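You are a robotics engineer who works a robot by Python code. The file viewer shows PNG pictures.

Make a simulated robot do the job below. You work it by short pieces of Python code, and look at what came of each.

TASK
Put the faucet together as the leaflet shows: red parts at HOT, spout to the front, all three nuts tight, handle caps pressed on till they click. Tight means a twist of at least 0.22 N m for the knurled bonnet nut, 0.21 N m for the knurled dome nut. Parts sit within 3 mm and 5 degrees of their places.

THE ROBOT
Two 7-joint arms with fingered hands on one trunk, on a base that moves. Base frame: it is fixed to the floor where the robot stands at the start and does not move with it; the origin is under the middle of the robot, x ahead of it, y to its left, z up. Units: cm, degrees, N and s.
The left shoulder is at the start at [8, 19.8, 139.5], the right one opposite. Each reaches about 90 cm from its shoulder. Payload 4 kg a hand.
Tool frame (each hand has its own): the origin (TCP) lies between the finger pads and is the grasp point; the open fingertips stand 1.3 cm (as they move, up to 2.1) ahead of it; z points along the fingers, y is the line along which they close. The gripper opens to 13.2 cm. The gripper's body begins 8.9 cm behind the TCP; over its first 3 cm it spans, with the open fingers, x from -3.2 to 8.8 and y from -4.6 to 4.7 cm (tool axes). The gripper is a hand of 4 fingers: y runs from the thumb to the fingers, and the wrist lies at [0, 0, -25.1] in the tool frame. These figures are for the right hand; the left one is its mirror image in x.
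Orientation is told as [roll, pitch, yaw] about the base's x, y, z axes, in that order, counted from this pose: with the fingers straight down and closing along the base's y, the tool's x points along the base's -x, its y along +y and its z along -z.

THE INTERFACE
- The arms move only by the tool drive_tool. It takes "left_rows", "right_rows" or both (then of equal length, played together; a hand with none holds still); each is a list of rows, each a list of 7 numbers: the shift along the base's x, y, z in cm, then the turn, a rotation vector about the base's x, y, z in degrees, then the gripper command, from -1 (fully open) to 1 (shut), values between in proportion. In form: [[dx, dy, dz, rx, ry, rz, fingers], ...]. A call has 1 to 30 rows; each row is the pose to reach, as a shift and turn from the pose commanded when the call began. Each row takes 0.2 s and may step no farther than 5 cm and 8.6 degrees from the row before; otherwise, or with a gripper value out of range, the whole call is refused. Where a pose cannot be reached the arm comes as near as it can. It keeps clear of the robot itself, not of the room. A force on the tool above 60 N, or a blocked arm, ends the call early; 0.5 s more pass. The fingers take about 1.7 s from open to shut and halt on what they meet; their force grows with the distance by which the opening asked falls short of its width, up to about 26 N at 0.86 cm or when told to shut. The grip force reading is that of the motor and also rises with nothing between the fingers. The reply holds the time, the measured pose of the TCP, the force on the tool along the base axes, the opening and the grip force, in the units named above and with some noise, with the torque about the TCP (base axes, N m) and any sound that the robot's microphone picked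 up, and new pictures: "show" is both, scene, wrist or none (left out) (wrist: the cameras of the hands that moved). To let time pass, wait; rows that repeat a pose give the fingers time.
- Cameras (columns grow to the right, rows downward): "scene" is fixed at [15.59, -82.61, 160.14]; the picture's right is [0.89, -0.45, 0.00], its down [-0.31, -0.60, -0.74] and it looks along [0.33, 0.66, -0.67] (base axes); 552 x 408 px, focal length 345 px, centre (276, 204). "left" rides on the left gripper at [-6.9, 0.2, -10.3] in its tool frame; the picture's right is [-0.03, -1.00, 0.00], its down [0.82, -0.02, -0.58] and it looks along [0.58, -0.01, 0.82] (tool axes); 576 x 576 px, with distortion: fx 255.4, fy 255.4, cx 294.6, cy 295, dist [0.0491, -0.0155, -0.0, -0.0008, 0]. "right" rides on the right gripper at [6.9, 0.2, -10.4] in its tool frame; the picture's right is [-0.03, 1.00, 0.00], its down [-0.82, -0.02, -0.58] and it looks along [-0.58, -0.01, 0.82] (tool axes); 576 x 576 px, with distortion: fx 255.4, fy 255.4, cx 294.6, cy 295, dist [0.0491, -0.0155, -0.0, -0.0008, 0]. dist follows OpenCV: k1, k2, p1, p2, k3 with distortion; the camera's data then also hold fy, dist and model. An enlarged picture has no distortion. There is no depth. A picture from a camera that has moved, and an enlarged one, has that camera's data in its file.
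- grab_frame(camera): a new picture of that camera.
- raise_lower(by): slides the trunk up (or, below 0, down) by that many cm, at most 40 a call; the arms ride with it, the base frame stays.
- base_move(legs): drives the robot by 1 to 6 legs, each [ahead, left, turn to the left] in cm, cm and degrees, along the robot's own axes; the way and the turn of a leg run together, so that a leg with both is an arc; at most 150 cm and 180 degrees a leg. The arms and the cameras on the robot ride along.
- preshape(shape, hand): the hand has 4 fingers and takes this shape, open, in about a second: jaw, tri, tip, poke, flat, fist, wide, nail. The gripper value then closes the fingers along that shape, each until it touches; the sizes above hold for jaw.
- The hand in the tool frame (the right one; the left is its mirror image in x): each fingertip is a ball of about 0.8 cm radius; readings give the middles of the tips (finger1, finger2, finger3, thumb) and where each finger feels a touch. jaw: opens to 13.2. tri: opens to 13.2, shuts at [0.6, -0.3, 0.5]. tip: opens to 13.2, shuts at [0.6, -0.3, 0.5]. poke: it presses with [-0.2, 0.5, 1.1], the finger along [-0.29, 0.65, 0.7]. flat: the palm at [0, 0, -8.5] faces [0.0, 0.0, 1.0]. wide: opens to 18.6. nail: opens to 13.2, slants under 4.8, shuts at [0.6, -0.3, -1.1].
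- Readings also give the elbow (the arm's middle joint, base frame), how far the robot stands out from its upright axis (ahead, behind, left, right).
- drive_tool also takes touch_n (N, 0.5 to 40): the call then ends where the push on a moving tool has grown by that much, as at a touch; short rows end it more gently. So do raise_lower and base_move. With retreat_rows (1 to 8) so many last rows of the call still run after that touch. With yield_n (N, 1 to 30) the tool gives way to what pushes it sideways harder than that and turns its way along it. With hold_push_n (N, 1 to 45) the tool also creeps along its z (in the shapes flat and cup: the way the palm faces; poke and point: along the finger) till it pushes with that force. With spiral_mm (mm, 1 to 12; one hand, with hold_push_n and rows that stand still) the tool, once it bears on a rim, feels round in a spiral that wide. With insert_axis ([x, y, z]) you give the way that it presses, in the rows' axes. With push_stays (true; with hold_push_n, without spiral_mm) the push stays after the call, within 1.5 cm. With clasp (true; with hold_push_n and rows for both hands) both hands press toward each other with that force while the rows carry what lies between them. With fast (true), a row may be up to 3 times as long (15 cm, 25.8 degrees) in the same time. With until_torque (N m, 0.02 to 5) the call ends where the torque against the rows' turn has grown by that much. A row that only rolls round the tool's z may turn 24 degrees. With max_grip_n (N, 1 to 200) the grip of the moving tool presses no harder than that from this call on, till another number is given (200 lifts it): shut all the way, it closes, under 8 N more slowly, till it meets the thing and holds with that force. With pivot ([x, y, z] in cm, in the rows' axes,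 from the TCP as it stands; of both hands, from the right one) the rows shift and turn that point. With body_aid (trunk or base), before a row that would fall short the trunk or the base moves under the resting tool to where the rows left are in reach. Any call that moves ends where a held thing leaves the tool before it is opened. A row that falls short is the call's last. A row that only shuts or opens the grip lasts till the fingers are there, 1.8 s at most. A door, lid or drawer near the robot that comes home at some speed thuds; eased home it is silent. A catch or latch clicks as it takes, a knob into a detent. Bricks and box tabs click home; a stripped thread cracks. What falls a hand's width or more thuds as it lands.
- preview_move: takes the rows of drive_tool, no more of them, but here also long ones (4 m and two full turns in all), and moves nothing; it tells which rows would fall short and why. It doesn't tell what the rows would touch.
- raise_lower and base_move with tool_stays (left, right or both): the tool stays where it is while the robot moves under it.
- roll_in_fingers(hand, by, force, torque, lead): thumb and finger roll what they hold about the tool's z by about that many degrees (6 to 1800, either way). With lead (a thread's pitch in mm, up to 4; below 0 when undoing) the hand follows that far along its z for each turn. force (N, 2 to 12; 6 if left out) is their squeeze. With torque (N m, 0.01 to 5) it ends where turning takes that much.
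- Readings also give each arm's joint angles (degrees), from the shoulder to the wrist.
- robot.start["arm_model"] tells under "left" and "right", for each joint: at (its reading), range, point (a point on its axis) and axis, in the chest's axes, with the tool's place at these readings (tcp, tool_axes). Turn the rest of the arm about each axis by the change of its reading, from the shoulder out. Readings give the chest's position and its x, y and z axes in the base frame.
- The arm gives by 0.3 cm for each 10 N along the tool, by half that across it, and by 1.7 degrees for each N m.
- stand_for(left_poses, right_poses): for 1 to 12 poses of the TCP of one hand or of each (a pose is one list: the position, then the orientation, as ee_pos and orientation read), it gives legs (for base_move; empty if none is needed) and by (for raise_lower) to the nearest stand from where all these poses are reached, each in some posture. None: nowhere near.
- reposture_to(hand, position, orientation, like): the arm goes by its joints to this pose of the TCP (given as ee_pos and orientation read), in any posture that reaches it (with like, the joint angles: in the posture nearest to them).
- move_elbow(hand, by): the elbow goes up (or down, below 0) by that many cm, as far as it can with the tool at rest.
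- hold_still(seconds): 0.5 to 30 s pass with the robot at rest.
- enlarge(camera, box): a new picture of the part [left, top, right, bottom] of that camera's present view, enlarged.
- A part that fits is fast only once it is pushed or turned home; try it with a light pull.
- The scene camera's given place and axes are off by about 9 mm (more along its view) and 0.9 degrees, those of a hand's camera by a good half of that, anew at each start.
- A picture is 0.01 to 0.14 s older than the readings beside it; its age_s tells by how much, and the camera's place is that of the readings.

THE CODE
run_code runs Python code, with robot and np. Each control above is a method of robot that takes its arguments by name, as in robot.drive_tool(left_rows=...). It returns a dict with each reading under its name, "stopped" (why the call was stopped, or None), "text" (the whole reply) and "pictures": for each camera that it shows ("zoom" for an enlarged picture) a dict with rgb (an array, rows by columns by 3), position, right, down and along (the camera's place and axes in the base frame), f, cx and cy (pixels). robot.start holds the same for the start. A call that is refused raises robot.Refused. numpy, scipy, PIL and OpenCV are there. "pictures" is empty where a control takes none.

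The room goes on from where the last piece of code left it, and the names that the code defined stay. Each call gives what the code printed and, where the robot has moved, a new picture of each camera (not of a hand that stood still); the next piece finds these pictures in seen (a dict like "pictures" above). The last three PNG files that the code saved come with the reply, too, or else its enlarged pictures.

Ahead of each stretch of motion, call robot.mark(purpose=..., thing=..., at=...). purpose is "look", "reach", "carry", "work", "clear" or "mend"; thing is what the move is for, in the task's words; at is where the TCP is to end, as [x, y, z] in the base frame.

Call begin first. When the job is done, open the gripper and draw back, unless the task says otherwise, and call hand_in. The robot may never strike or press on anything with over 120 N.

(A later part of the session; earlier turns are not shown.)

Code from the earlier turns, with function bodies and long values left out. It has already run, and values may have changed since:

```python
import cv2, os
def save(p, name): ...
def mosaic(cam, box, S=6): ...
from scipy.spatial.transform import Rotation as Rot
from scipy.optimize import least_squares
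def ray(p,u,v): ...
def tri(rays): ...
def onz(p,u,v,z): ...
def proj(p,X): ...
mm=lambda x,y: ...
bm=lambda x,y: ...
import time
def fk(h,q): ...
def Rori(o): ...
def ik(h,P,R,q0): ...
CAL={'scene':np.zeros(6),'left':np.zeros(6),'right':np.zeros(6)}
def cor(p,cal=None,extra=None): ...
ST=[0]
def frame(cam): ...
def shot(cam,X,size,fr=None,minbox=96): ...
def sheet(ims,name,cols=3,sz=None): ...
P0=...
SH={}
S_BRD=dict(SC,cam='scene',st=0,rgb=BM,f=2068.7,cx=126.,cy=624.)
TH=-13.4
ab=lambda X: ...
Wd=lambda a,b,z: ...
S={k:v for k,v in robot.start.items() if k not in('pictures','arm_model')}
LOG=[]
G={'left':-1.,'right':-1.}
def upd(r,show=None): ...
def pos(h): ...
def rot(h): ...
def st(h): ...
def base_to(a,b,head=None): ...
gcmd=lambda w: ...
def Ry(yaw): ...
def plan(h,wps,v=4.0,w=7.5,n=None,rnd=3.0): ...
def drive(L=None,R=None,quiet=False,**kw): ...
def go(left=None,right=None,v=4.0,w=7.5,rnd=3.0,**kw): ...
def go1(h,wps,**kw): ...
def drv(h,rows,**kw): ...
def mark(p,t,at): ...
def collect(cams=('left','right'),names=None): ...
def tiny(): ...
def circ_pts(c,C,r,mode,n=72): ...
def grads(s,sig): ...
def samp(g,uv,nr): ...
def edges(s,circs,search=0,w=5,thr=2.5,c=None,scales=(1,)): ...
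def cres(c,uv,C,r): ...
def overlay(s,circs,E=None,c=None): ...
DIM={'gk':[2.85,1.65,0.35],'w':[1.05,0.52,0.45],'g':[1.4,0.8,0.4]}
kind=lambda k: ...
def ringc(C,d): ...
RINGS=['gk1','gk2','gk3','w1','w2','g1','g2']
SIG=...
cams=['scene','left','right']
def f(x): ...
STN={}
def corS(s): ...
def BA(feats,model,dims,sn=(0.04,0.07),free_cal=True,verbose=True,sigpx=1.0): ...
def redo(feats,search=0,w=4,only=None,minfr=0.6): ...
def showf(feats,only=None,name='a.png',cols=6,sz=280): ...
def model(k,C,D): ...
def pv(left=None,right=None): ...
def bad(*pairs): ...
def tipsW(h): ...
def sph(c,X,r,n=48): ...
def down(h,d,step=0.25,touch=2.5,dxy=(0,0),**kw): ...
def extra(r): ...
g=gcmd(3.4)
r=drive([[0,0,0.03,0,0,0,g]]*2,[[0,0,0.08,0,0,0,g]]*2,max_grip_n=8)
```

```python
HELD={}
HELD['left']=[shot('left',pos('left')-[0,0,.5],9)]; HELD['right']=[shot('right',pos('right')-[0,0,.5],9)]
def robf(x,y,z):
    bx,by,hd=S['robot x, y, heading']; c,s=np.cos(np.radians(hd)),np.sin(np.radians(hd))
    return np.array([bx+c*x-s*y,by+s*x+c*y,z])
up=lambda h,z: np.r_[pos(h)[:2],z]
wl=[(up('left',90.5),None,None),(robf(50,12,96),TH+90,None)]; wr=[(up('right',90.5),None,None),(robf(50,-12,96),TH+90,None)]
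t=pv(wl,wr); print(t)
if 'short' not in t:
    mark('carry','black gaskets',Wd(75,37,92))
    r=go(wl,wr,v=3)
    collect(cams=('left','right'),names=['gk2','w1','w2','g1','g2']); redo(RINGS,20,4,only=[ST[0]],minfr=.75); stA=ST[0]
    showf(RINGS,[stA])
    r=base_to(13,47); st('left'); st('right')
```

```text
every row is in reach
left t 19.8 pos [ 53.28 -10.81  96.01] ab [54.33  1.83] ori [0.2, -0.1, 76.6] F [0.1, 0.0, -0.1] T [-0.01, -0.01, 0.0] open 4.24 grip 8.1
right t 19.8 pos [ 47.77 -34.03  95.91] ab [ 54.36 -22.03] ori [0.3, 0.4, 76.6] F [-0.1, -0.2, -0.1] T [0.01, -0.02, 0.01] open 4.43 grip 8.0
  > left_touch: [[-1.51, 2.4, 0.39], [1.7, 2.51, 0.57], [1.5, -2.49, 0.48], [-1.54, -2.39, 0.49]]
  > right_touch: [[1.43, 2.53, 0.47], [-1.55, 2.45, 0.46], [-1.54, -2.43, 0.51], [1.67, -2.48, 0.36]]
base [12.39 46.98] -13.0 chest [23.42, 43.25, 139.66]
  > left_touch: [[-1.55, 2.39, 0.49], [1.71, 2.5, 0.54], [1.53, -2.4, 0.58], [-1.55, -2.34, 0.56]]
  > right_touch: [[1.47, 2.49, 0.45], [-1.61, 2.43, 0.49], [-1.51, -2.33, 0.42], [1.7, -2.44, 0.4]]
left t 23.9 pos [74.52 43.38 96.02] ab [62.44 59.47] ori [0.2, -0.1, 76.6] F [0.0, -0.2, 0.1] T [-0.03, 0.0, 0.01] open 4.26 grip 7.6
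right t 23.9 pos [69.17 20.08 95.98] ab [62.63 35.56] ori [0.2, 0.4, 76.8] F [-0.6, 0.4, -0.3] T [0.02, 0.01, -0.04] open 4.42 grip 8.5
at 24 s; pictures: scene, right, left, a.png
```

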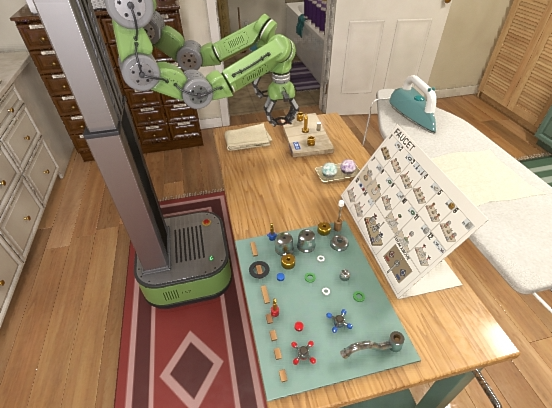

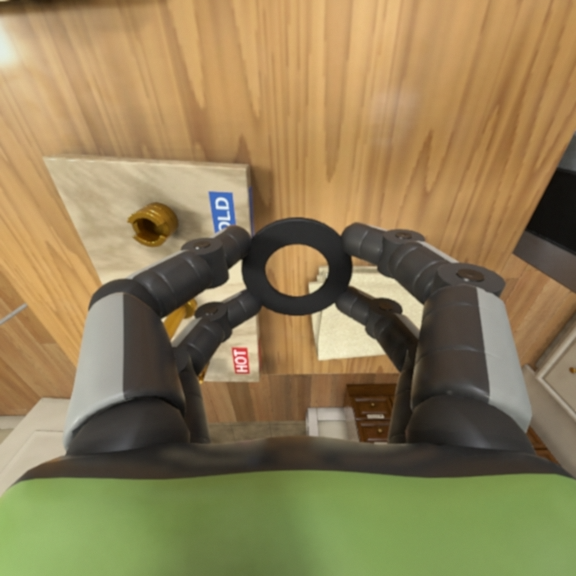

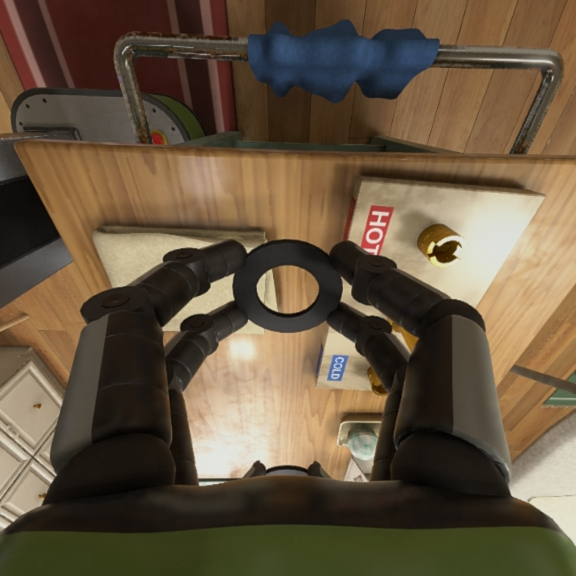

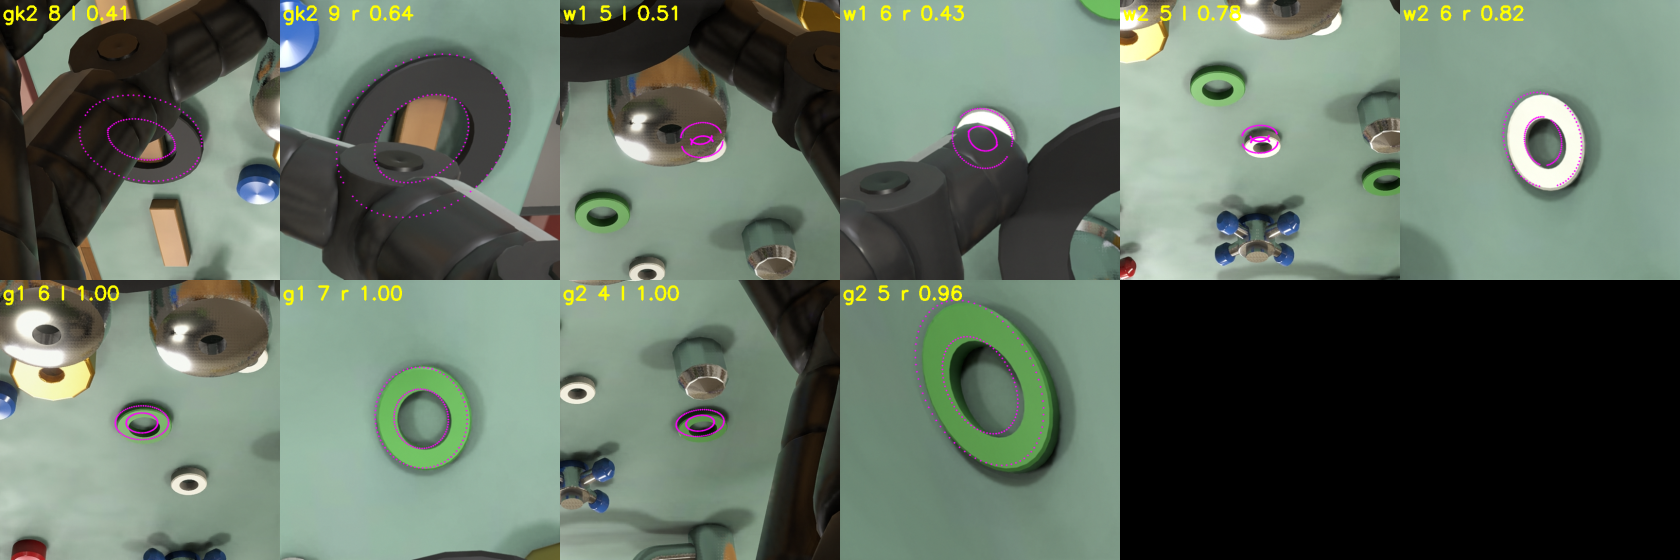

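```python
import inspect
def rd(st_): return robot.start if st_==0 else LOG[st_-1]
seen_={}
for k in SH:
    for s in SH[k]:
        if s['cam']!='scene': seen_[s['cam'],s['st']]=s
for h in('left','right'):
    A=[]
    for (c,t),s in sorted(seen_.items(),key=lambda a:a[0]):
        if c!=h: continue
        r_=rd(t); R=Rori(r_[h+'_orientation']); Rc=np.array([s['right'],s['down'],s['along']]).T
        A.append(np.r_[R.T@(s['position']-np.array(r_[h+'_ee_pos'])),Rot.from_matrix(R.T@Rc).as_rotvec(degrees=True)]); print(h,t,A[-1],s['age_s'])
    print(np.mean(A,0),np.std(A,0))
def BA(feats,dims,sn=(0.05,0.06),free_cal=True,verbose=True,sigpx=1.0,prior=None,showst=False):
    shots=[(k,s) for k in feats for s in SH[k] if s.get('use',True) and 'E' in s]
    stn=sorted({(s['cam'],s['st']) for k,s in shots if s['cam']!='scene'})
    x0=np.concatenate([CAL[c] for c in cams]+[P0[k] for k in feats]+[DIM[d] for d in dims]+[STN.get(q,np.zeros(6)) for q in stn])
    D0={d:np.array(DIM[d],float) for d in dims}; C0={c:CAL[c].copy() for c in cams}; Pp={k:np.array(P0[k],float) for k in feats}
    def unp(x):
        cal={c:x[6*i:6*i+6] for i,c in enumerate(cams)}; o=18
        P={k:x[o+3*i:o+3*i+3] for i,k in enumerate(feats)}; o+=3*len(feats); D=dict(DIM)
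        for d in dims: D[d]=x[o:o+len(D0[d])]; o+=len(D0[d])
        return cal,P,D,{q:x[o+6*i:o+6*i+6] for i,q in enumerate(stn)}
    memo={}
    def per(x):
        cal,P,D,N=unp(x); out=[]
        for j,(k,s) in enumerate(shots):
            q=(s['cam'],s['st']); M_=model(k,P[k],D); e6=cal[s['cam']]+N.get(q,0)
            key=np.concatenate([e6]+[np.r_[m[0],m[1]] for m in M_]).tobytes()
            if (j,key) not in memo:
                c=cor({a:s[a] for a in('position','right','down','along','cam','f','cx','cy')},e6)
                memo[j,key]=np.concatenate([cres(c,e,m[0],m[1]) for e,m in zip(s['E'],M_)])
            out.append(memo[j,key])
        return out
    def f(x):
        cal,P,D,N=unp(x); r=np.concatenate(per(x))/sigpx; R=[np.sign(r)*np.sqrt(np.log1p(r*r))*0.35]
        R+=[cal[c]/SIG[c] if free_cal else (cal[c]-C0[c])*1e3 for c in cams]+[N[q]/np.repeat(sn,3) for q in stn]+[(D[d]-D0[d])/0.3 for d in dims]+[(P[k]-Pp[k])/2 for k in feats]
        if prior: R.append(np.array(prior(P,D,cal),float))
        return np.concatenate(R)
    so=least_squares(f,x0,x_scale=0.05,max_nfev=20); cal,P,D,N=unp(so.x)
    CAL.update(cal); P0.update(P); DIM.update(D); STN.update(N)
    cov=np.linalg.pinv(so.jac.T@so.jac); sd=np.sqrt(np.diag(cov))
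    if verbose:
        if free_cal:
            for i,c in enumerate(cams): print(c,CAL[c],'+-',sd[6*i:6*i+6])
        for i,k in enumerate(feats): print(k,P0[k],'+-',sd[18+3*i:21+3*i],'ab',ab(P0[k])[:2])
        for d in dims: print(d,np.round(DIM[d],3).tolist())
        if showst:
            for q in stn: print(q,STN[q])
        print('med px',[(k,s['cam'][0],s['st'],round(float(np.median(np.abs(r))),1)) for (k,s),r in zip(shots,per(so.x)) if len(r) and np.median(np.abs(r))>0.8])
ZM=80.75
datum=lambda P,D,cal:[(P[k][2]-D['w'][2]-ZM)/0.05 for k in('w1','w2')]
BA(RINGS,['gk','w','g'],sigpx=2,prior=datum,verbose=False); redo(RINGS,0,3,minfr=.75); BA(RINGS,['gk','w','g'],prior=datum,showst=True)
P0['cold']=Wd(75.3,36.8,85.3); P0['hot']=Wd(76.5,57,85.3)
SH['cold']=[shot('right',P0['cold']-[0,0,1.2],6),shot('scene',P0['cold'],6)]; SH['hot']=[shot('left',P0['hot']-[0,0,1.2],6),shot('scene',P0['hot'],6)]
sheet([SH['cold'][0],SH['hot'][0]],'a.png')
```

```text
left 0 [ -6.9    0.04 -10.24 -27.44  28.08 -88.31] 0.083
left 1 [ -6.91   0.02 -10.37 -27.35  28.06 -88.23] 0.091
left 2 [ -6.88   0.25 -10.23 -27.38  28.16 -88.26] 0.079
left 4 [ -7.03   0.07 -10.33 -27.36  28.08 -88.27] 0.085
left 5 [ -6.92   0.28 -10.28 -27.47  28.1  -88.26] 0.083
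left 7 [ -6.94   0.2  -10.29 -27.41  27.97 -88.26] 0.09
left 9 [ -7.05   0.12 -10.52 -27.3   27.96 -88.26] 0.093
[ -6.95   0.14 -10.32 -27.39  28.06 -88.26] [0.06 0.1  0.09 0.05 0.06 0.02]
right 0 [  6.91   0.19 -10.3  -27.46 -28.11  88.28] 0.074
right 1 [  7.02   0.26 -10.28 -27.3  -28.03  88.36] 0.082
right 2 [  6.93   0.14 -10.31 -27.31 -28.01  88.22] 0.07
right 4 [  6.97   0.28 -10.22 -27.49 -28.14  88.27] 0.076
right 5 [  6.89   0.17 -10.22 -27.22 -27.94  88.4 ] 0.074
right 7 [  6.9    0.06 -10.4  -27.14 -27.96  88.4 ] 0.081
right 9 [  6.81   0.3  -10.23 -27.26 -28.15  88.23] 0.084
[  6.92   0.2  -10.28 -27.31 -28.05  88.31] [0.06 0.08 0.06 0.12 0.08 0.07]
scene [-0.06  0.13  0.27 -0.23 -0.41  0.52] +- [0.29 0.26 0.15 0.15 0.17 0.09]
left [ 0.14 -0.19 -0.59  0.4   0.49  0.48] +- [0.06 0.05 0.06 0.06 0.08 0.08]
right [-0.08  0.54 -0.5  -0.14  0.04  0.16] +- [0.05 0.05 0.05 0.06 0.08 0.07]
gk1 [ 38.94 -20.33  81.78] +- [0.04 0.04 0.04] ab [ 42.59 -10.75]
gk2 [ 37.01 -28.14  81.78] +- [0.03 0.04 0.04] ab [ 42.52 -18.8 ]
gk3 [ 35.15 -35.83  81.78] +- [0.04 0.04 0.04] ab [ 42.5  -26.71]
w1 [ 54.51 -32.46  81.2 ] +- [0.05 0.06 0.04] ab [ 60.55 -18.95]
w2 [ 49.86 -42.31  81.19] +- [0.05 0.05 0.04] ab [ 58.3 -29.6]
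g1 [ 48.41 -36.59  81.21] +- [0.04 0.05 0.04] ab [ 55.57 -24.38]
g2 [ 56.64 -47.53  81.19] +- [0.06 0.06 0.04] ab [ 66.11 -33.11]
gk [2.864, 1.644, 0.337]
w [1.023, 0.542, 0.447]
g [1.44, 0.849]
('left', 0) [ 0.03 -0.01 -0.01  0.    0.03  0.  ]
('left', 1) [ 0.03  0.09 -0.13 -0.03  0.05  0.07]
('left', 2) [-0.03 -0.09  0.03  0.01 -0.01 -0.03]
('left', 4) [-0.07  0.02  0.03 -0.02 -0.03 -0.03]
('left', 5) [ 0.06  0.01  0.02 -0.01  0.02  0.  ]
('left', 7) [ 0.03 -0.    0.03 -0.01  0.01 -0.  ]
('left', 9) [-0.04 -0.03  0.03  0.06 -0.06 -0.  ]
('right', 0) [-0.02 -0.08  0.02  0.08 -0.   -0.05]
('right', 1) [ 0.02  0.09 -0.04 -0.07  0.06  0.07]
('right', 2) [ 0.07  0.01  0.05 -0.01  0.07  0.01]
('right', 4) [-0.05  0.03  0.04 -0.   -0.05 -0.05]
('right', 5) [ 0.01 -0.06 -0.04 -0.   -0.02  0.03]
('right', 7) [ 0.05  0.02  0.04 -0.01  0.02  0.  ]
('right', 9) [-0.08  0.02 -0.08  0.02 -0.07 -0.01]
med px [('w2', 'r', 9, 0.9)]
at 24 s; pictures: a.png
```

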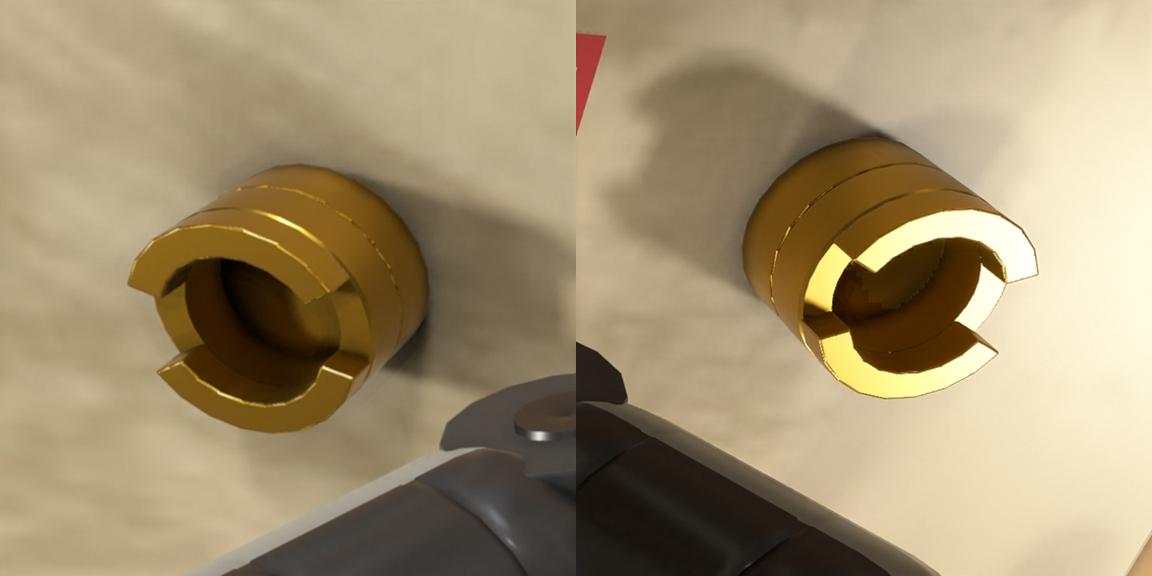

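```python
cb=cor(S_BRD)
for k,uv,b in(('cold',(248,328),(339,228)),('hot',(341,305),(270,82))):
    X,e=tri([ray(cor(SH[k][0]),*uv),ray(cb,*b)]); P0[k]=X; print(k,X,ab(X),e)
DIM['valve']=np.array([1.5,1.05,2.7])
def model(k,C,D):
    C=np.array(C,float)
    if kind(k)=='g': return [(C,D['g'][0],'all'),(C,D['g'][1],'all')]
    if k in('hot','cold'):
        d=D['valve']; return [(C,d[0],'far'),(C,d[1],'near'),(C-[0,0,d[2]],d[0],'near')]
    return ringc(C,D[kind(k)])
V=['cold','hot']
sheet([overlay(s,model(k,P0[k],DIM)) for k in V for s in SH[k][:1]],'a.png')
CT={'left':np.array([-6.93,0.15,-10.31]),'right':np.array([6.92,0.2,-10.3])}
def toolpose(h,fr=None):
    """tool pose as the camera's data give it"""
    fr=fr or frame(h); R=rot(h); return fr['position']-R@CT[h],R
def fit1(shots,mod,x0,search=20,w=4,sig=None,it=3,thr=2.5):
    """fit parameters x of mod(x)->circles to the shots"""
    x=np.array(x0,float); sig=np.ones(len(x)) if sig is None else np.array(sig,float); x00=x.copy()
    for i in range(it):
        cs_=[corS(s) for s in shots]
        Es=[edges(s,mod(x),search=search if i==0 else 0,w=w if i<2 else min(w,3),c=c,thr=thr) for s,c in zip(shots,cs_)]
        def res(x): return np.concatenate([cres(c,e,m[0],m[1]) for c,E in zip(cs_,Es) for e,m in zip(E[0],mod(x))])
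        def f(x):
            r=res(x)/(3 if i==0 else 1); return np.r_[np.sign(r)*np.sqrt(np.log1p(r*r)),(x-x00)/sig]
        x=least_squares(f,x,x_scale=0.05).x
    return x,np.round([np.median(np.abs(res(x))),min(E[2] for E in Es)],2)
for h in('left','right'):
    s=shot(h,pos(h)-[0,0,.5],9); p,R=toolpose(h)
    x,q=fit1([s],lambda x:ringc(x,DIM['gk']),p-[0,0,.33]); print(h,'gasket top in tool',R.T@(x-p),q)
```

```text
cold [82.05 18.5  85.17] [75.53 37.01 85.17] [np.float64(0.01883663535831507), np.float64(0.018836635358276937)]
hot [87.87 38.01 85.26] [76.67 57.34 85.26] [np.float64(0.08096627431987105), np.float64(0.08096627431990476)]
left gasket top in tool [0.15 0.07 0.43] [0.54 0.9 ]
right gasket top in tool [-0.06  0.07  0.45] [0.54 0.96]
at 24 s; pictures: a.png
```

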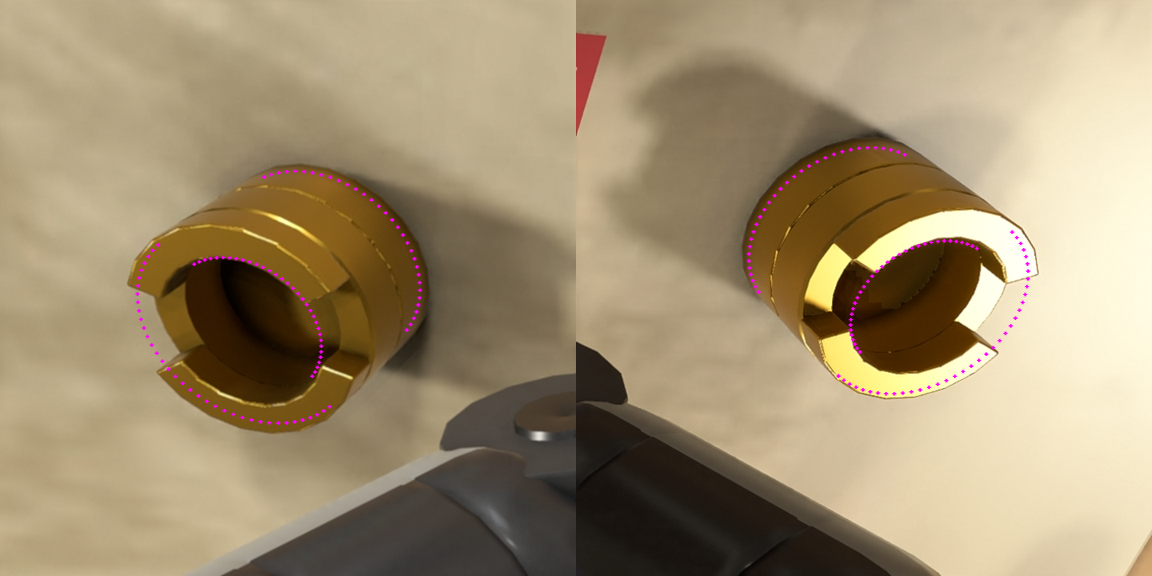

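```python
DIM['valve']=np.array([1.58,1.07,2.75])
def take(k,cam,size=6,dz=-1.2):
    s=shot(cam,P0[k]+[0,0,dz],size)
    if s is not None: SH.setdefault(k,[]).append(s)
    return s
mark('carry','black gaskets',np.r_[P0['cold'][:2],88])
r=upd(robot.raise_lower(by=-7.5)); st('left'); st('right'); print(S['chest position'])
take('cold','right'); take('hot','left')
YB=-16.6+90
wl=[(np.r_[P0['hot'][:2],88.5],YB,None)]; wr=[(np.r_[P0['cold'][:2],88.5],YB,None)]
t=pv(wl,wr); print(t)
if 'short' not in t:
    r=go(wl,wr,v=3); print(S['left_joint angles'],S['right_joint angles'],S['chest position'])
    take('cold','right'); take('hot','left')
redo(V,14,4,minfr=.5); showf(V,sz=400,cols=4)
```

```text
left t 25.3 pos [74.37 43.46 88.59] ab [62.27 59.51] ori [0.2, -0.1, 76.6] F [0.1, 0.5, 0.0] T [-0.02, 0.0, -0.03] open 4.26 grip 8.0
right t 25.3 pos [69.19 20.04 88.5 ] ab [62.66 35.53] ori [0.1, 0.4, 76.8] F [0.4, -0.5, -0.1] T [0.01, 0.03, -0.05] open 4.45 grip 7.6
[23.3, 43.09, 132.41]
every row is in reach
left t 27.2 pos [88.15 38.   88.37] ab [76.94 57.39] ori [-0.2, -0.1, 73.4] F [-0.1, 0.2, 0.1] T [-0.01, 0.03, -0.01] open 4.26 grip 8.4
right t 27.2 pos [82.13 18.55 88.54] ab [75.6  37.08] ori [0.2, 0.1, 73.4] F [0.3, 0.0, -0.2] T [-0.01, 0.01, 0.03] open 4.45 grip 7.7
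  > left_touch: [[-1.52, 2.24, 0.49], [1.69, 2.44, 0.47], [1.51, -2.55, 0.49], [-1.44, -2.38, 0.47]]
  > right_touch: [[1.48, 2.58, 0.49], [-1.62, 2.4, 0.5], [-1.47, -2.25, 0.42], [1.6, -2.36, 0.39]]
[-10.4, 40.8, 11.1, 48.0, 136.7, 123.8, -36.4] [-9.4, 31.3, 25.3, 44.0, 135.8, 125.5, -31.1] [23.59, 43.05, 132.34]
at 27 s; pictures: scene, right, left, a.png
```

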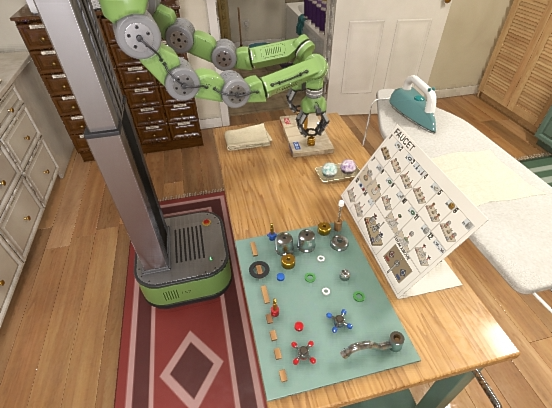

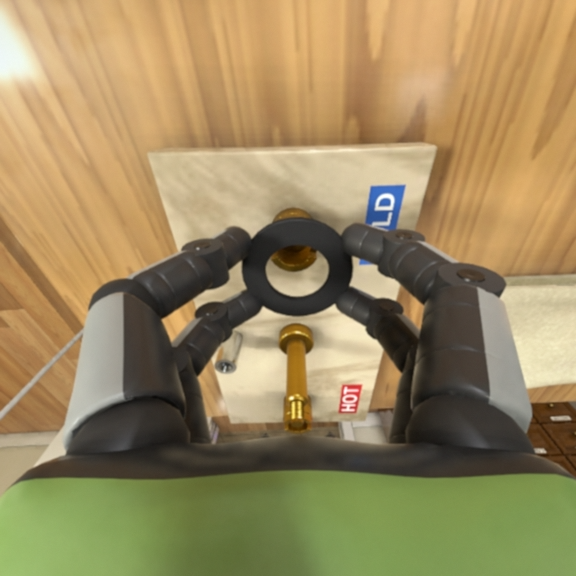

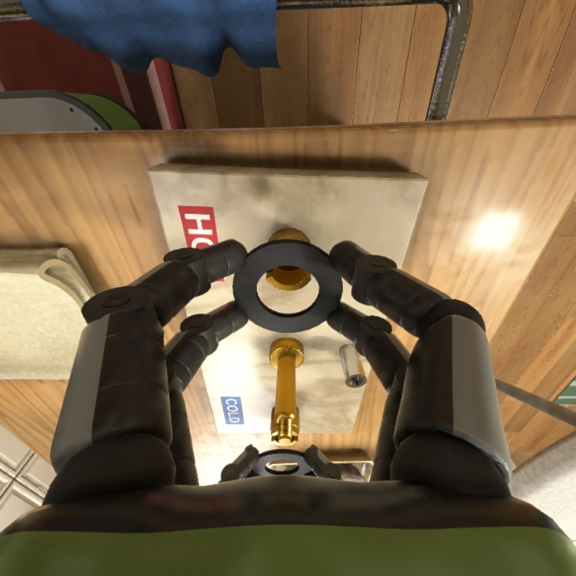

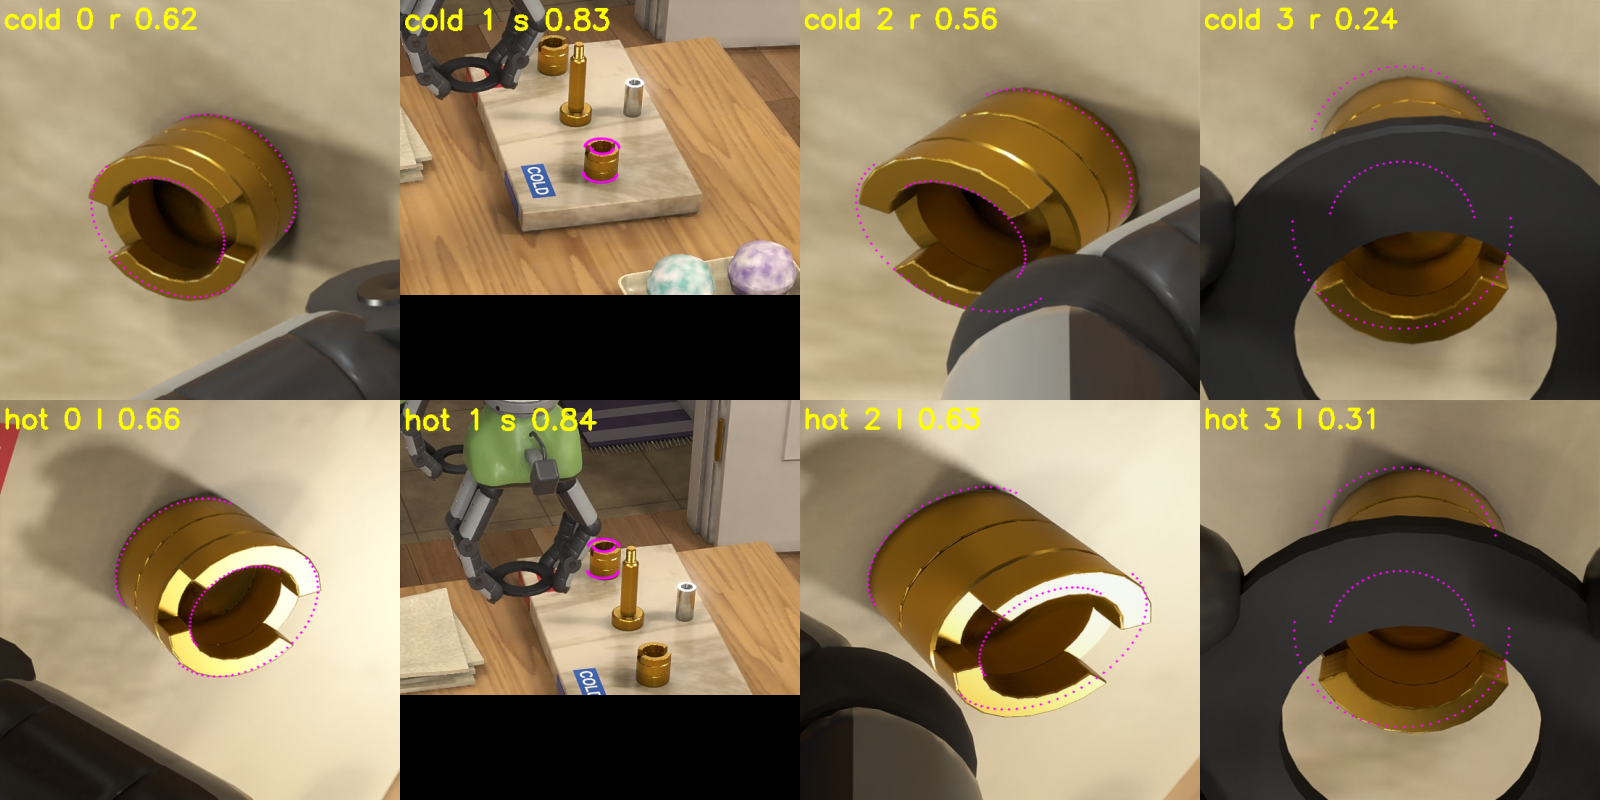

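```python
post=(P0['hot']+P0['cold'])/2; post[2]=82.5
ps=np.radians(-16.6); uB=np.array([np.cos(ps),np.sin(ps),0]); vB=np.array([-np.sin(ps),np.cos(ps),0])
ims=[shot('right',post+[0,0,4.5],9),shot('right',post+6*uB+[0,0,1.5],6),shot('right',post-6*uB-10.2*vB,8),shot('left',post+[0,0,4.5],9),shot('left',post+6*uB+[0,0,1.5],6),shot('left',post-6*uB+10.2*vB,8)]
sheet(ims,'a.png',3)
for h,pts in (('right',[(149,152),(436,145),(371,186),(405,185),(340,386),(361,385),(338,412),(357,412)]),('left',[(149,169),(428,179),(178,206),(214,207),(219,396),(239,396),(223,424),(242,425),(217,432),(352,431)])):
    c=cor(frame(h))
    print(h,[np.round([(onz(c,*p,82.5)-post)@uB,(onz(c,*p,82.5)-post)@vB],2).tolist() for p in pts])
```

```text
right [[7.98, -14.91], [-8.38, -14.79], [-5.04, -12.76], [-7.13, -12.73], [-4.62, 7.65], [-6.86, 7.53], [-4.73, 12.67], [-6.99, 12.73]]
left [[-7.9, 14.97], [8.46, 14.83], [-6.77, 12.94], [-4.55, 12.95], [-7.02, -6.92], [-4.92, -6.94], [-7.28, -12.36], [-5.08, -12.62], [-8.22, -14.12], [8.29, -13.99]]
at 27 s; pictures: a.png
```

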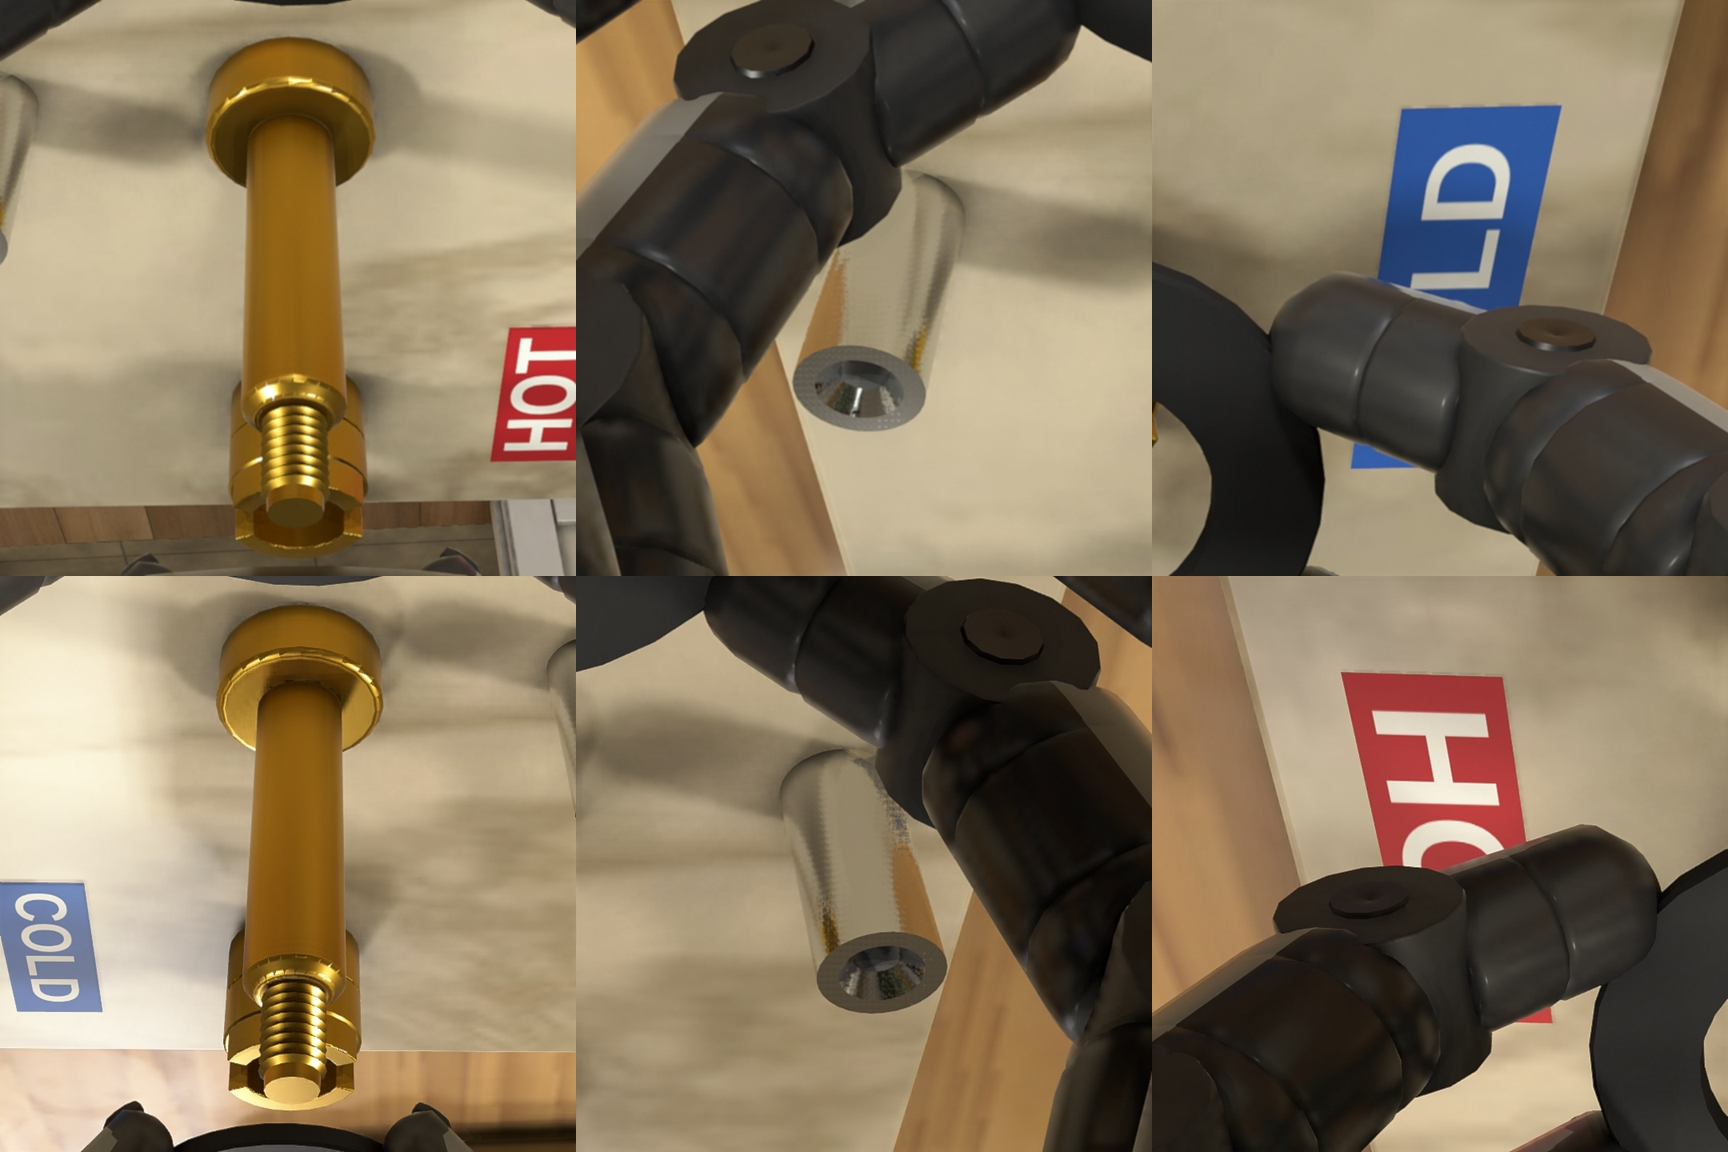

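```python
def P_circ(c,C,r,mode='all',chk=None,n=64,excl=None,R=np.eye(3),mg=0.03):
    t=np.arange(n)*2*np.pi/n; e=np.c_[np.cos(t),np.sin(t),0*t]@R.T; X=np.asarray(C)+r*e; T=np.c_[-np.sin(t),np.cos(t),0*t]@R.T
    to=c['position']-X; vis=(e*to).sum(1)/np.linalg.norm(to,axis=1)
    m={'all':np.ones(n,bool),'near':vis>mg,'far':vis<-mg}[mode]
    if excl is not None: m=m&(np.abs(np.cos(t))<np.cos(np.radians(excl)))
    return (X,T,e,m,chk)
def P_line(A,B,O,chk=None,n=16):
    t=np.linspace(.08,.92,n)[:,None]; A=np.asarray(A,float); B=np.asarray(B,float)
    return (A+(B-A)*t,np.tile(B-A,(n,1))/np.linalg.norm(B-A),np.tile(O,(n,1)),np.ones(n,bool),chk)
def P_side(c,A,B,r,chk=None,n=14):
    A=np.asarray(A,float); B=np.asarray(B,float); ax=(B-A)/np.linalg.norm(B-A); d=c['position']-A; d=d-ax*(d@ax); D=np.linalg.norm(d); d/=D; s=np.cross(ax,d); k=min(r/D,.99)
    return [P_line(A+r*o,B+r*o,o,chk,n) for o in (k*d+np.sqrt(1-k*k)*s,k*d-np.sqrt(1-k*k)*s)]
def dark(p): return (p.max(-1)-p.min(-1)<28)&(p.max(-1)<115)
def brass(p): return (p[...,0]-p[...,2]>45)&(p[...,1]>p[...,2]+15)
CHK={'brass':lambda i,o: brass(i)&~dark(o),'brass_in':lambda i,o: brass(o)&~dark(i),
 'red':lambda i,o:(i[:,0]-i[:,1]>50)&(o[:,1]>110)&(o[:,0]-o[:,2]<75)&(o[:,0]>=o[:,2]),'blue':lambda i,o:(i[:,2]-i[:,0]>35)&(o[:,1]>110)&(o[:,0]-o[:,2]<75)&(o[:,0]>=o[:,2]),
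 'nd':lambda i,o:~dark(o),'dark':lambda i,o: dark(i)&~dark(o),'dark_in':lambda i,o: dark(o)&~dark(i)}
def cat(prims): return [np.concatenate([p[j] for p in prims]) for j in range(4)]
def match(s,c,prims,w=4,thr=2.5,search=0):
    X,T,O,m=cat(prims); pid=np.concatenate([[i]*len(p[0]) for i,p in enumerate(prims)])
    H,W=s['rgb'].shape[:2]; uv=proj(c,X); m=m&((X-c['position'])@c['along']>1)&(uv[:,0]>6)&(uv[:,0]<W-6)&(uv[:,1]>6)&(uv[:,1]<H-6)
    if 'keep' in s: m=m&s['keep'](uv)
    idx=np.where(m)[0]
    if len(idx)==0: return idx,np.zeros((0,2)),np.zeros((0,2))
    uv=uv[idx]; tg=proj(c,X[idx]+.01*T[idx])-uv; tg/=np.linalg.norm(tg,axis=1)[:,None]; nr=np.c_[tg[:,1],-tg[:,0]]
    nr*=np.sign(((proj(c,X[idx]+.01*O[idx])-uv)*nr).sum(1)+1e-12)[:,None]
    if search:
        d=np.arange(-search,search+1,2.); D=np.stack(np.meshgrid(d,d),-1).reshape(-1,2)
        uv=uv+D[np.minimum(samp(grads(s,2.5),uv[None]+D[:,None],nr[None]),8).mean(1).argmax()]
    o=np.arange(-w,w+.01,.5); Q=uv[:,None]+o[None,:,None]*nr[:,None]; v=samp(grads(s,1.2),Q,nr[:,None]); v0=v.copy()
    im=cv2.GaussianBlur(s['rgb'].astype(np.float32),(0,0),1)
    col=lambda q: cv2.remap(im,(q[...,0]-.5).astype(np.float32),(q[...,1]-.5).astype(np.float32),cv2.INTER_LINEAR)
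    ci,co=col(Q-4*nr[:,None]),col(Q+4*nr[:,None])
    for i,p in enumerate(prims):
        k=pid[idx]==i
        if p[4] and k.any(): v[k]*=CHK[p[4]](ci[k].reshape(-1,3),co[k].reshape(-1,3)).reshape(k.sum(),-1)
    i=v.argmax(1); ok=(i>0)&(i<len(o)-1)&(v.max(1)>thr); i=np.clip(i,1,len(o)-2); k=np.arange(len(i)); a,b,cc=v0[k,i-1],v0[k,i],v0[k,i+1]; ok&=(b>=a)&(b>=cc)
    off=o[i]+.25*(a-cc)/np.minimum(a-2*b+cc,-1e-6)
    return idx[ok],(uv+off[:,None]*nr)[ok],nr[ok]
def mres(c,prims,M_):
    idx,e,nr=M_
    return ((proj(c,np.concatenate([p[0] for p in prims])[idx])-e)*nr).sum(1) if len(idx) else np.zeros(0)
def ovl(s,c,prims,M_=None):
    im=s['rgb'].copy(); X,T,O,m=cat(prims); m=m&((X-c['position'])@c['along']>1)
    for u,v in np.clip(proj(c,X[m]),-50,2000): cv2.circle(im,(int((u-.5)*16),int((v-.5)*16)),20,(255,0,255),-1,cv2.LINE_AA,4)
    if M_ is not None:
        for u,v in M_[1]: cv2.circle(im,(int((u-.5)*16),int((v-.5)*16)),20,(0,255,255),-1,cv2.LINE_AA,4)
    return im
rob=lambda r: np.sign(r)*np.sqrt(np.log1p(r*r))
Rz=lambda d: Rot.from_euler('z',d,degrees=True).as_matrix()
BP=dict(x=post[0],y=post[1],z=82.5,psi=-16.6,dv=10.2,ro=1.58,ri=1.07,hv=2.7,rc=1.58,rp=.72,ut=5.8,rt=.85,ht=3.3,u0=-6.95,u1=-4.75,v0=7.5,v1=12.8,hl=0.0,htop=8.,rtop=.3)
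USE={'hot':True,'cold':True,'hotbase':True,'coldbase':True,'collar':True,'post':True,'tube':True,'top':True}
def Bw(u,v,w,B=None):
    B=B or BP; return np.array([B['x'],B['y'],B['z']])+Rz(B['psi'])@np.array([u,v,w],float)
def board(c,B,use):
    R=Rz(B['psi']); o=np.array([B['x'],B['y'],B['z']]); W=lambda u,v,w:o+R@np.array([u,v,w]); P=[]
    for nm,sg,col in(('hot',1,'red'),('cold',-1,'blue')):
        if use[nm]: P+=[P_circ(c,W(0,sg*B['dv'],B['hv']),B['ro'],'far','brass',excl=28,R=R),P_circ(c,W(0,sg*B['dv'],B['hv']),B['ri'],'near','brass_in',excl=30,R=R)]
        if use[nm+'base']: P+=[P_circ(c,W(0,sg*B['dv'],0),B['ro'],'near','brass',R=R)]+P_side(c,W(0,sg*B['dv'],0),W(0,sg*B['dv'],B['hv']-.7),B['ro'],'brass',8)
        q=[W(B['u0'],sg*B['v0'],B['hl']),W(B['u1'],sg*B['v0'],B['hl']),W(B['u1'],sg*B['v1'],B['hl']),W(B['u0'],sg*B['v1'],B['hl'])]
        for i,O in enumerate([(0,-sg,0),(1,0,0),(0,sg,0),(-1,0,0)]): P.append(P_line(q[i],q[(i+1)%4],R@np.array(O,float),col,10 if i%2==0 else 16))
    if use['collar']: P+=[P_circ(c,W(0,0,0),B['rc'],'near','brass',R=R)]
    if use['post']: P+=P_side(c,W(0,0,2.5),W(0,0,5.5),B['rp'],'brass')
    if use['tube']: P+=[P_circ(c,W(B['ut'],0,B['ht']),B['rt'],'all','nd',n=40,R=R)]
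    if use['top']: P+=[P_circ(c,W(0,0,B['htop']),B['rtop'],'far','brass',n=32,R=R)]
    return P
BS=[]
def bshots(h,extra=()):
    fr=frame(h); out=[]
    for X,sz in [(Bw(0,10.2,1.5),6.5),(Bw(0,-10.2,1.5),6.5),(Bw(0,0,4),9),(Bw(5.8,0,3.3),4),(Bw(-5.8,10.2,0),7),(Bw(-5.8,-10.2,0),7)]+list(extra):
        s=shot(h,X,sz,fr)
        if s is not None: s['use_']=dict(USE); out.append(s)
    return out
for s in SH['cold'][:3]+SH['hot'][:3]+[S_BRD]: s['use_']=dict(USE); BS.append(s)
cur={h:bshots(h) for h in('left','right')}
X,e=tri([ray(cor(ims[0]),296,511),ray(cor(ims[3]),292,514)]); print('post top',X,e,Rz(-BP['psi'])@(X-Bw(0,0,0)))
X,e=tri([ray(cor(ims[1]),284,388),ray(cor(ims[4]),305,396)]); print('tube top',X,e,Rz(-BP['psi'])@(X-Bw(0,0,0)))
sheet([ovl(s,cor(s),board(cor(s),BP,USE)) for h in cur for s in cur[h]],'a.png',6,290)
```

```text
post top [85.01 28.32 90.53] [np.float64(0.06398277203173701), np.float64(0.06398277203173737)] [0.03 0.08 8.03]
tube top [90.53 26.64 85.78] [np.float64(0.06026902545559194), np.float64(0.06026902545555939)] [5.79 0.05 3.28]
at 27 s; pictures: a.png
```

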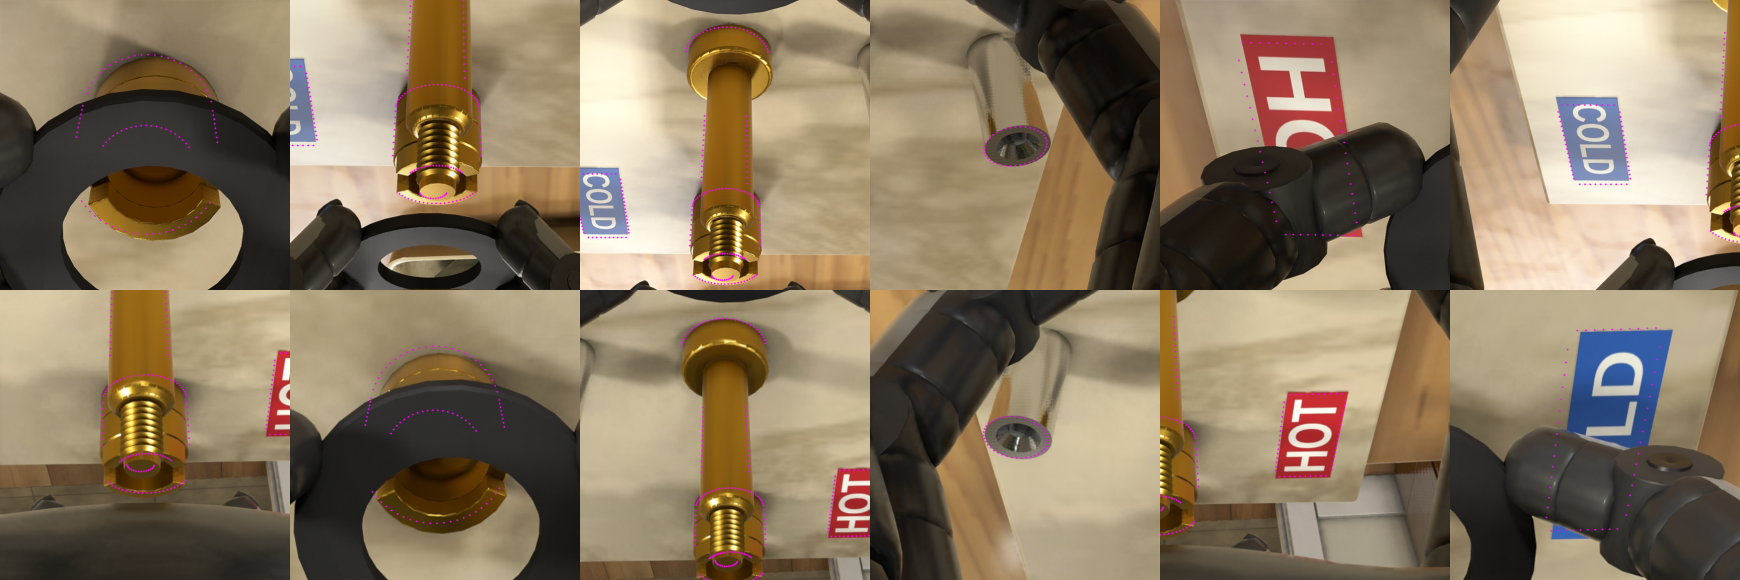

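```python
def brass(p): return (p[...,2]<0.52*p[...,0])&(p[...,0]>45)&(p[...,1]>p[...,2]+10)
CHK['brass']=lambda i,o: brass(i)&~dark(o)&~brass(o)
CHK['red']=lambda i,o:(i[:,0]-i[:,1]>60)&(o[:,1]>100)&(o[:,0]-o[:,1]<45)&(o[:,0]>=o[:,2])
CHK['blue']=lambda i,o:(i[:,2]-i[:,0]>30)&(o[:,1]>100)&(o[:,0]-o[:,1]<45)&(o[:,0]>=o[:,2]+8)
def boardBA(shots,free,ws=(16,8,4,3),sn=(0.06,0.06),verbose=True):
    stn=sorted({(s['cam'],s['st'] if s['cam']!='scene' else 0) for s in shots}); key=lambda s:(s['cam'],s['st'] if s['cam']!='scene' else 0)
    B0=dict(BP); x=np.r_[[BP[k] for k in free],np.concatenate([STN.get(q,np.zeros(6)) for q in stn])]; nf=len(free)
    sg=np.concatenate([np.repeat(sn,3) if q[0]!='scene' else np.repeat([.3,.2],3) for q in stn])
    light=[{a:s[a] for a in('position','right','down','along','cam','f','cx','cy')} for s in shots]
    def cams_(x): return [cor(l,extra=x[nf+6*stn.index(key(s)):nf+6*stn.index(key(s))+6]) for s,l in zip(shots,light)]
    def Bx(x): return dict(BP,**dict(zip(free,x[:nf])))
    for w in ws:
        B=Bx(x); Ms=[match(s,c,board(c,B,s['use_']),w=w if s['cam']!='scene' else min(w,5)) for s,c in zip(shots,cams_(x))]; sp=max(1,w/4)
        memo={}
        def per(x):
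            B=Bx(x); out=[]
            for j,(s,l,M_) in enumerate(zip(shots,light,Ms)):
                i=nf+6*stn.index(key(s)); k=(j,x[:nf].tobytes(),x[i:i+6].tobytes())
                if k not in memo:
                    c=cor(l,extra=x[i:i+6]); memo[k]=mres(c,board(c,B,s['use_']),M_) if len(M_[0]) else np.zeros(0)
                out.append(memo[k])
            return out
        def f(x): return np.r_[rob(np.concatenate(per(x))/sp)*.5,x[nf:]/sg,(x[:nf]-np.array([B0[k] for k in free]))/1.0]
        so=least_squares(f,x,x_scale=.05,max_nfev=12); x=so.x
    BP.update(Bx(x)); sd=np.sqrt(np.diag(np.linalg.pinv(so.jac.T@so.jac)))
    for i,q in enumerate(stn): STN[q]=x[nf+6*i:nf+6*i+6]
    for s,M_ in zip(shots,Ms): s['M']=M_
    R_=per(x)
    if verbose:
        print({k:(round(float(BP[k]),3),round(float(e),3)) for k,e in zip(free,sd)})
        for i,q in enumerate(stn):
            r=np.concatenate([r for s,r in zip(shots,R_) if key(s)==q]); print(q,STN[q],'sd',sd[nf+6*i:nf+6*i+3].round(3),len(r),np.median(np.abs(r)).round(2) if len(r) else '')
def corS(s): return cor(s,extra=STN.get((s['cam'],s['st'] if s['cam']!='scene' else 0)))
def bshow(shots,name='a.png',cols=6,sz=290): sheet([ovl(s,corS(s),board(corS(s),BP,s['use_']),s.get('M')) for s in shots],name,cols,sz)
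BS+=cur['left']+cur['right']
t0=time.time()
BP['psi']=-16.9; BP['u0']=-7.0; BP['u1']=-4.8
boardBA(BS,['x','y','z','psi','u0','u1','v0','v1','dv'],ws=(24,12),verbose=False)
boardBA(BS,[k for k in BP if k not in('hl',)],ws=(8,4,3)); print(time.time()-t0)
bshow(cur['left']+cur['right'])
```

```text
{'x': (84.987, 0.029), 'y': (28.235, 0.027), 'z': (82.337, 0.037), 'psi': (-17.103, 0.039), 'dv': (10.126, 0.014), 'ro': (1.582, 0.003), 'ri': (1.092, 0.008), 'hv': (2.945, 0.009), 'rc': (1.583, 0.007), 'rp': (0.785, 0.003), 'ut': (5.778, 0.009), 'rt': (0.892, 0.004), 'ht': (3.385, 0.011), 'u0': (-7.071, 0.011), 'u1': (-4.885, 0.008), 'v0': (7.336, 0.013), 'v1': (12.91, 0.017), 'htop': (7.673, 0.184), 'rtop': (0.475, 0.079)}
('left', 10) [ 0.02  0.07  0.   -0.03  0.01  0.02] sd [0.04 0.04 0.05] 48 0.36
('left', 11) [-0.02 -0.05 -0.02  0.02  0.   -0.01] sd [0.04 0.04 0.04] 46 0.31
('left', 12) [-0.04 -0.04 -0.01 -0.07 -0.13 -0.02] sd [0.03 0.03 0.03] 408 0.25
('right', 10) [ 0.02  0.01  0.06 -0.01  0.03  0.  ] sd [0.04 0.04 0.05] 56 0.44
('right', 11) [-0.02  0.05 -0.03 -0.01 -0.01 -0.01] sd [0.04 0.04 0.04] 42 0.3
('right', 12) [-0.05 -0.11 -0.04  0.07 -0.05 -0.08] sd [0.03 0.03 0.03] 411 0.22
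('scene', 0) [-0.1  -0.3   0.17 -0.09  0.02 -0.04] sd [0.19 0.16 0.23] 853 0.2
47.32719850540161
at 27 s; pictures: a.png
```

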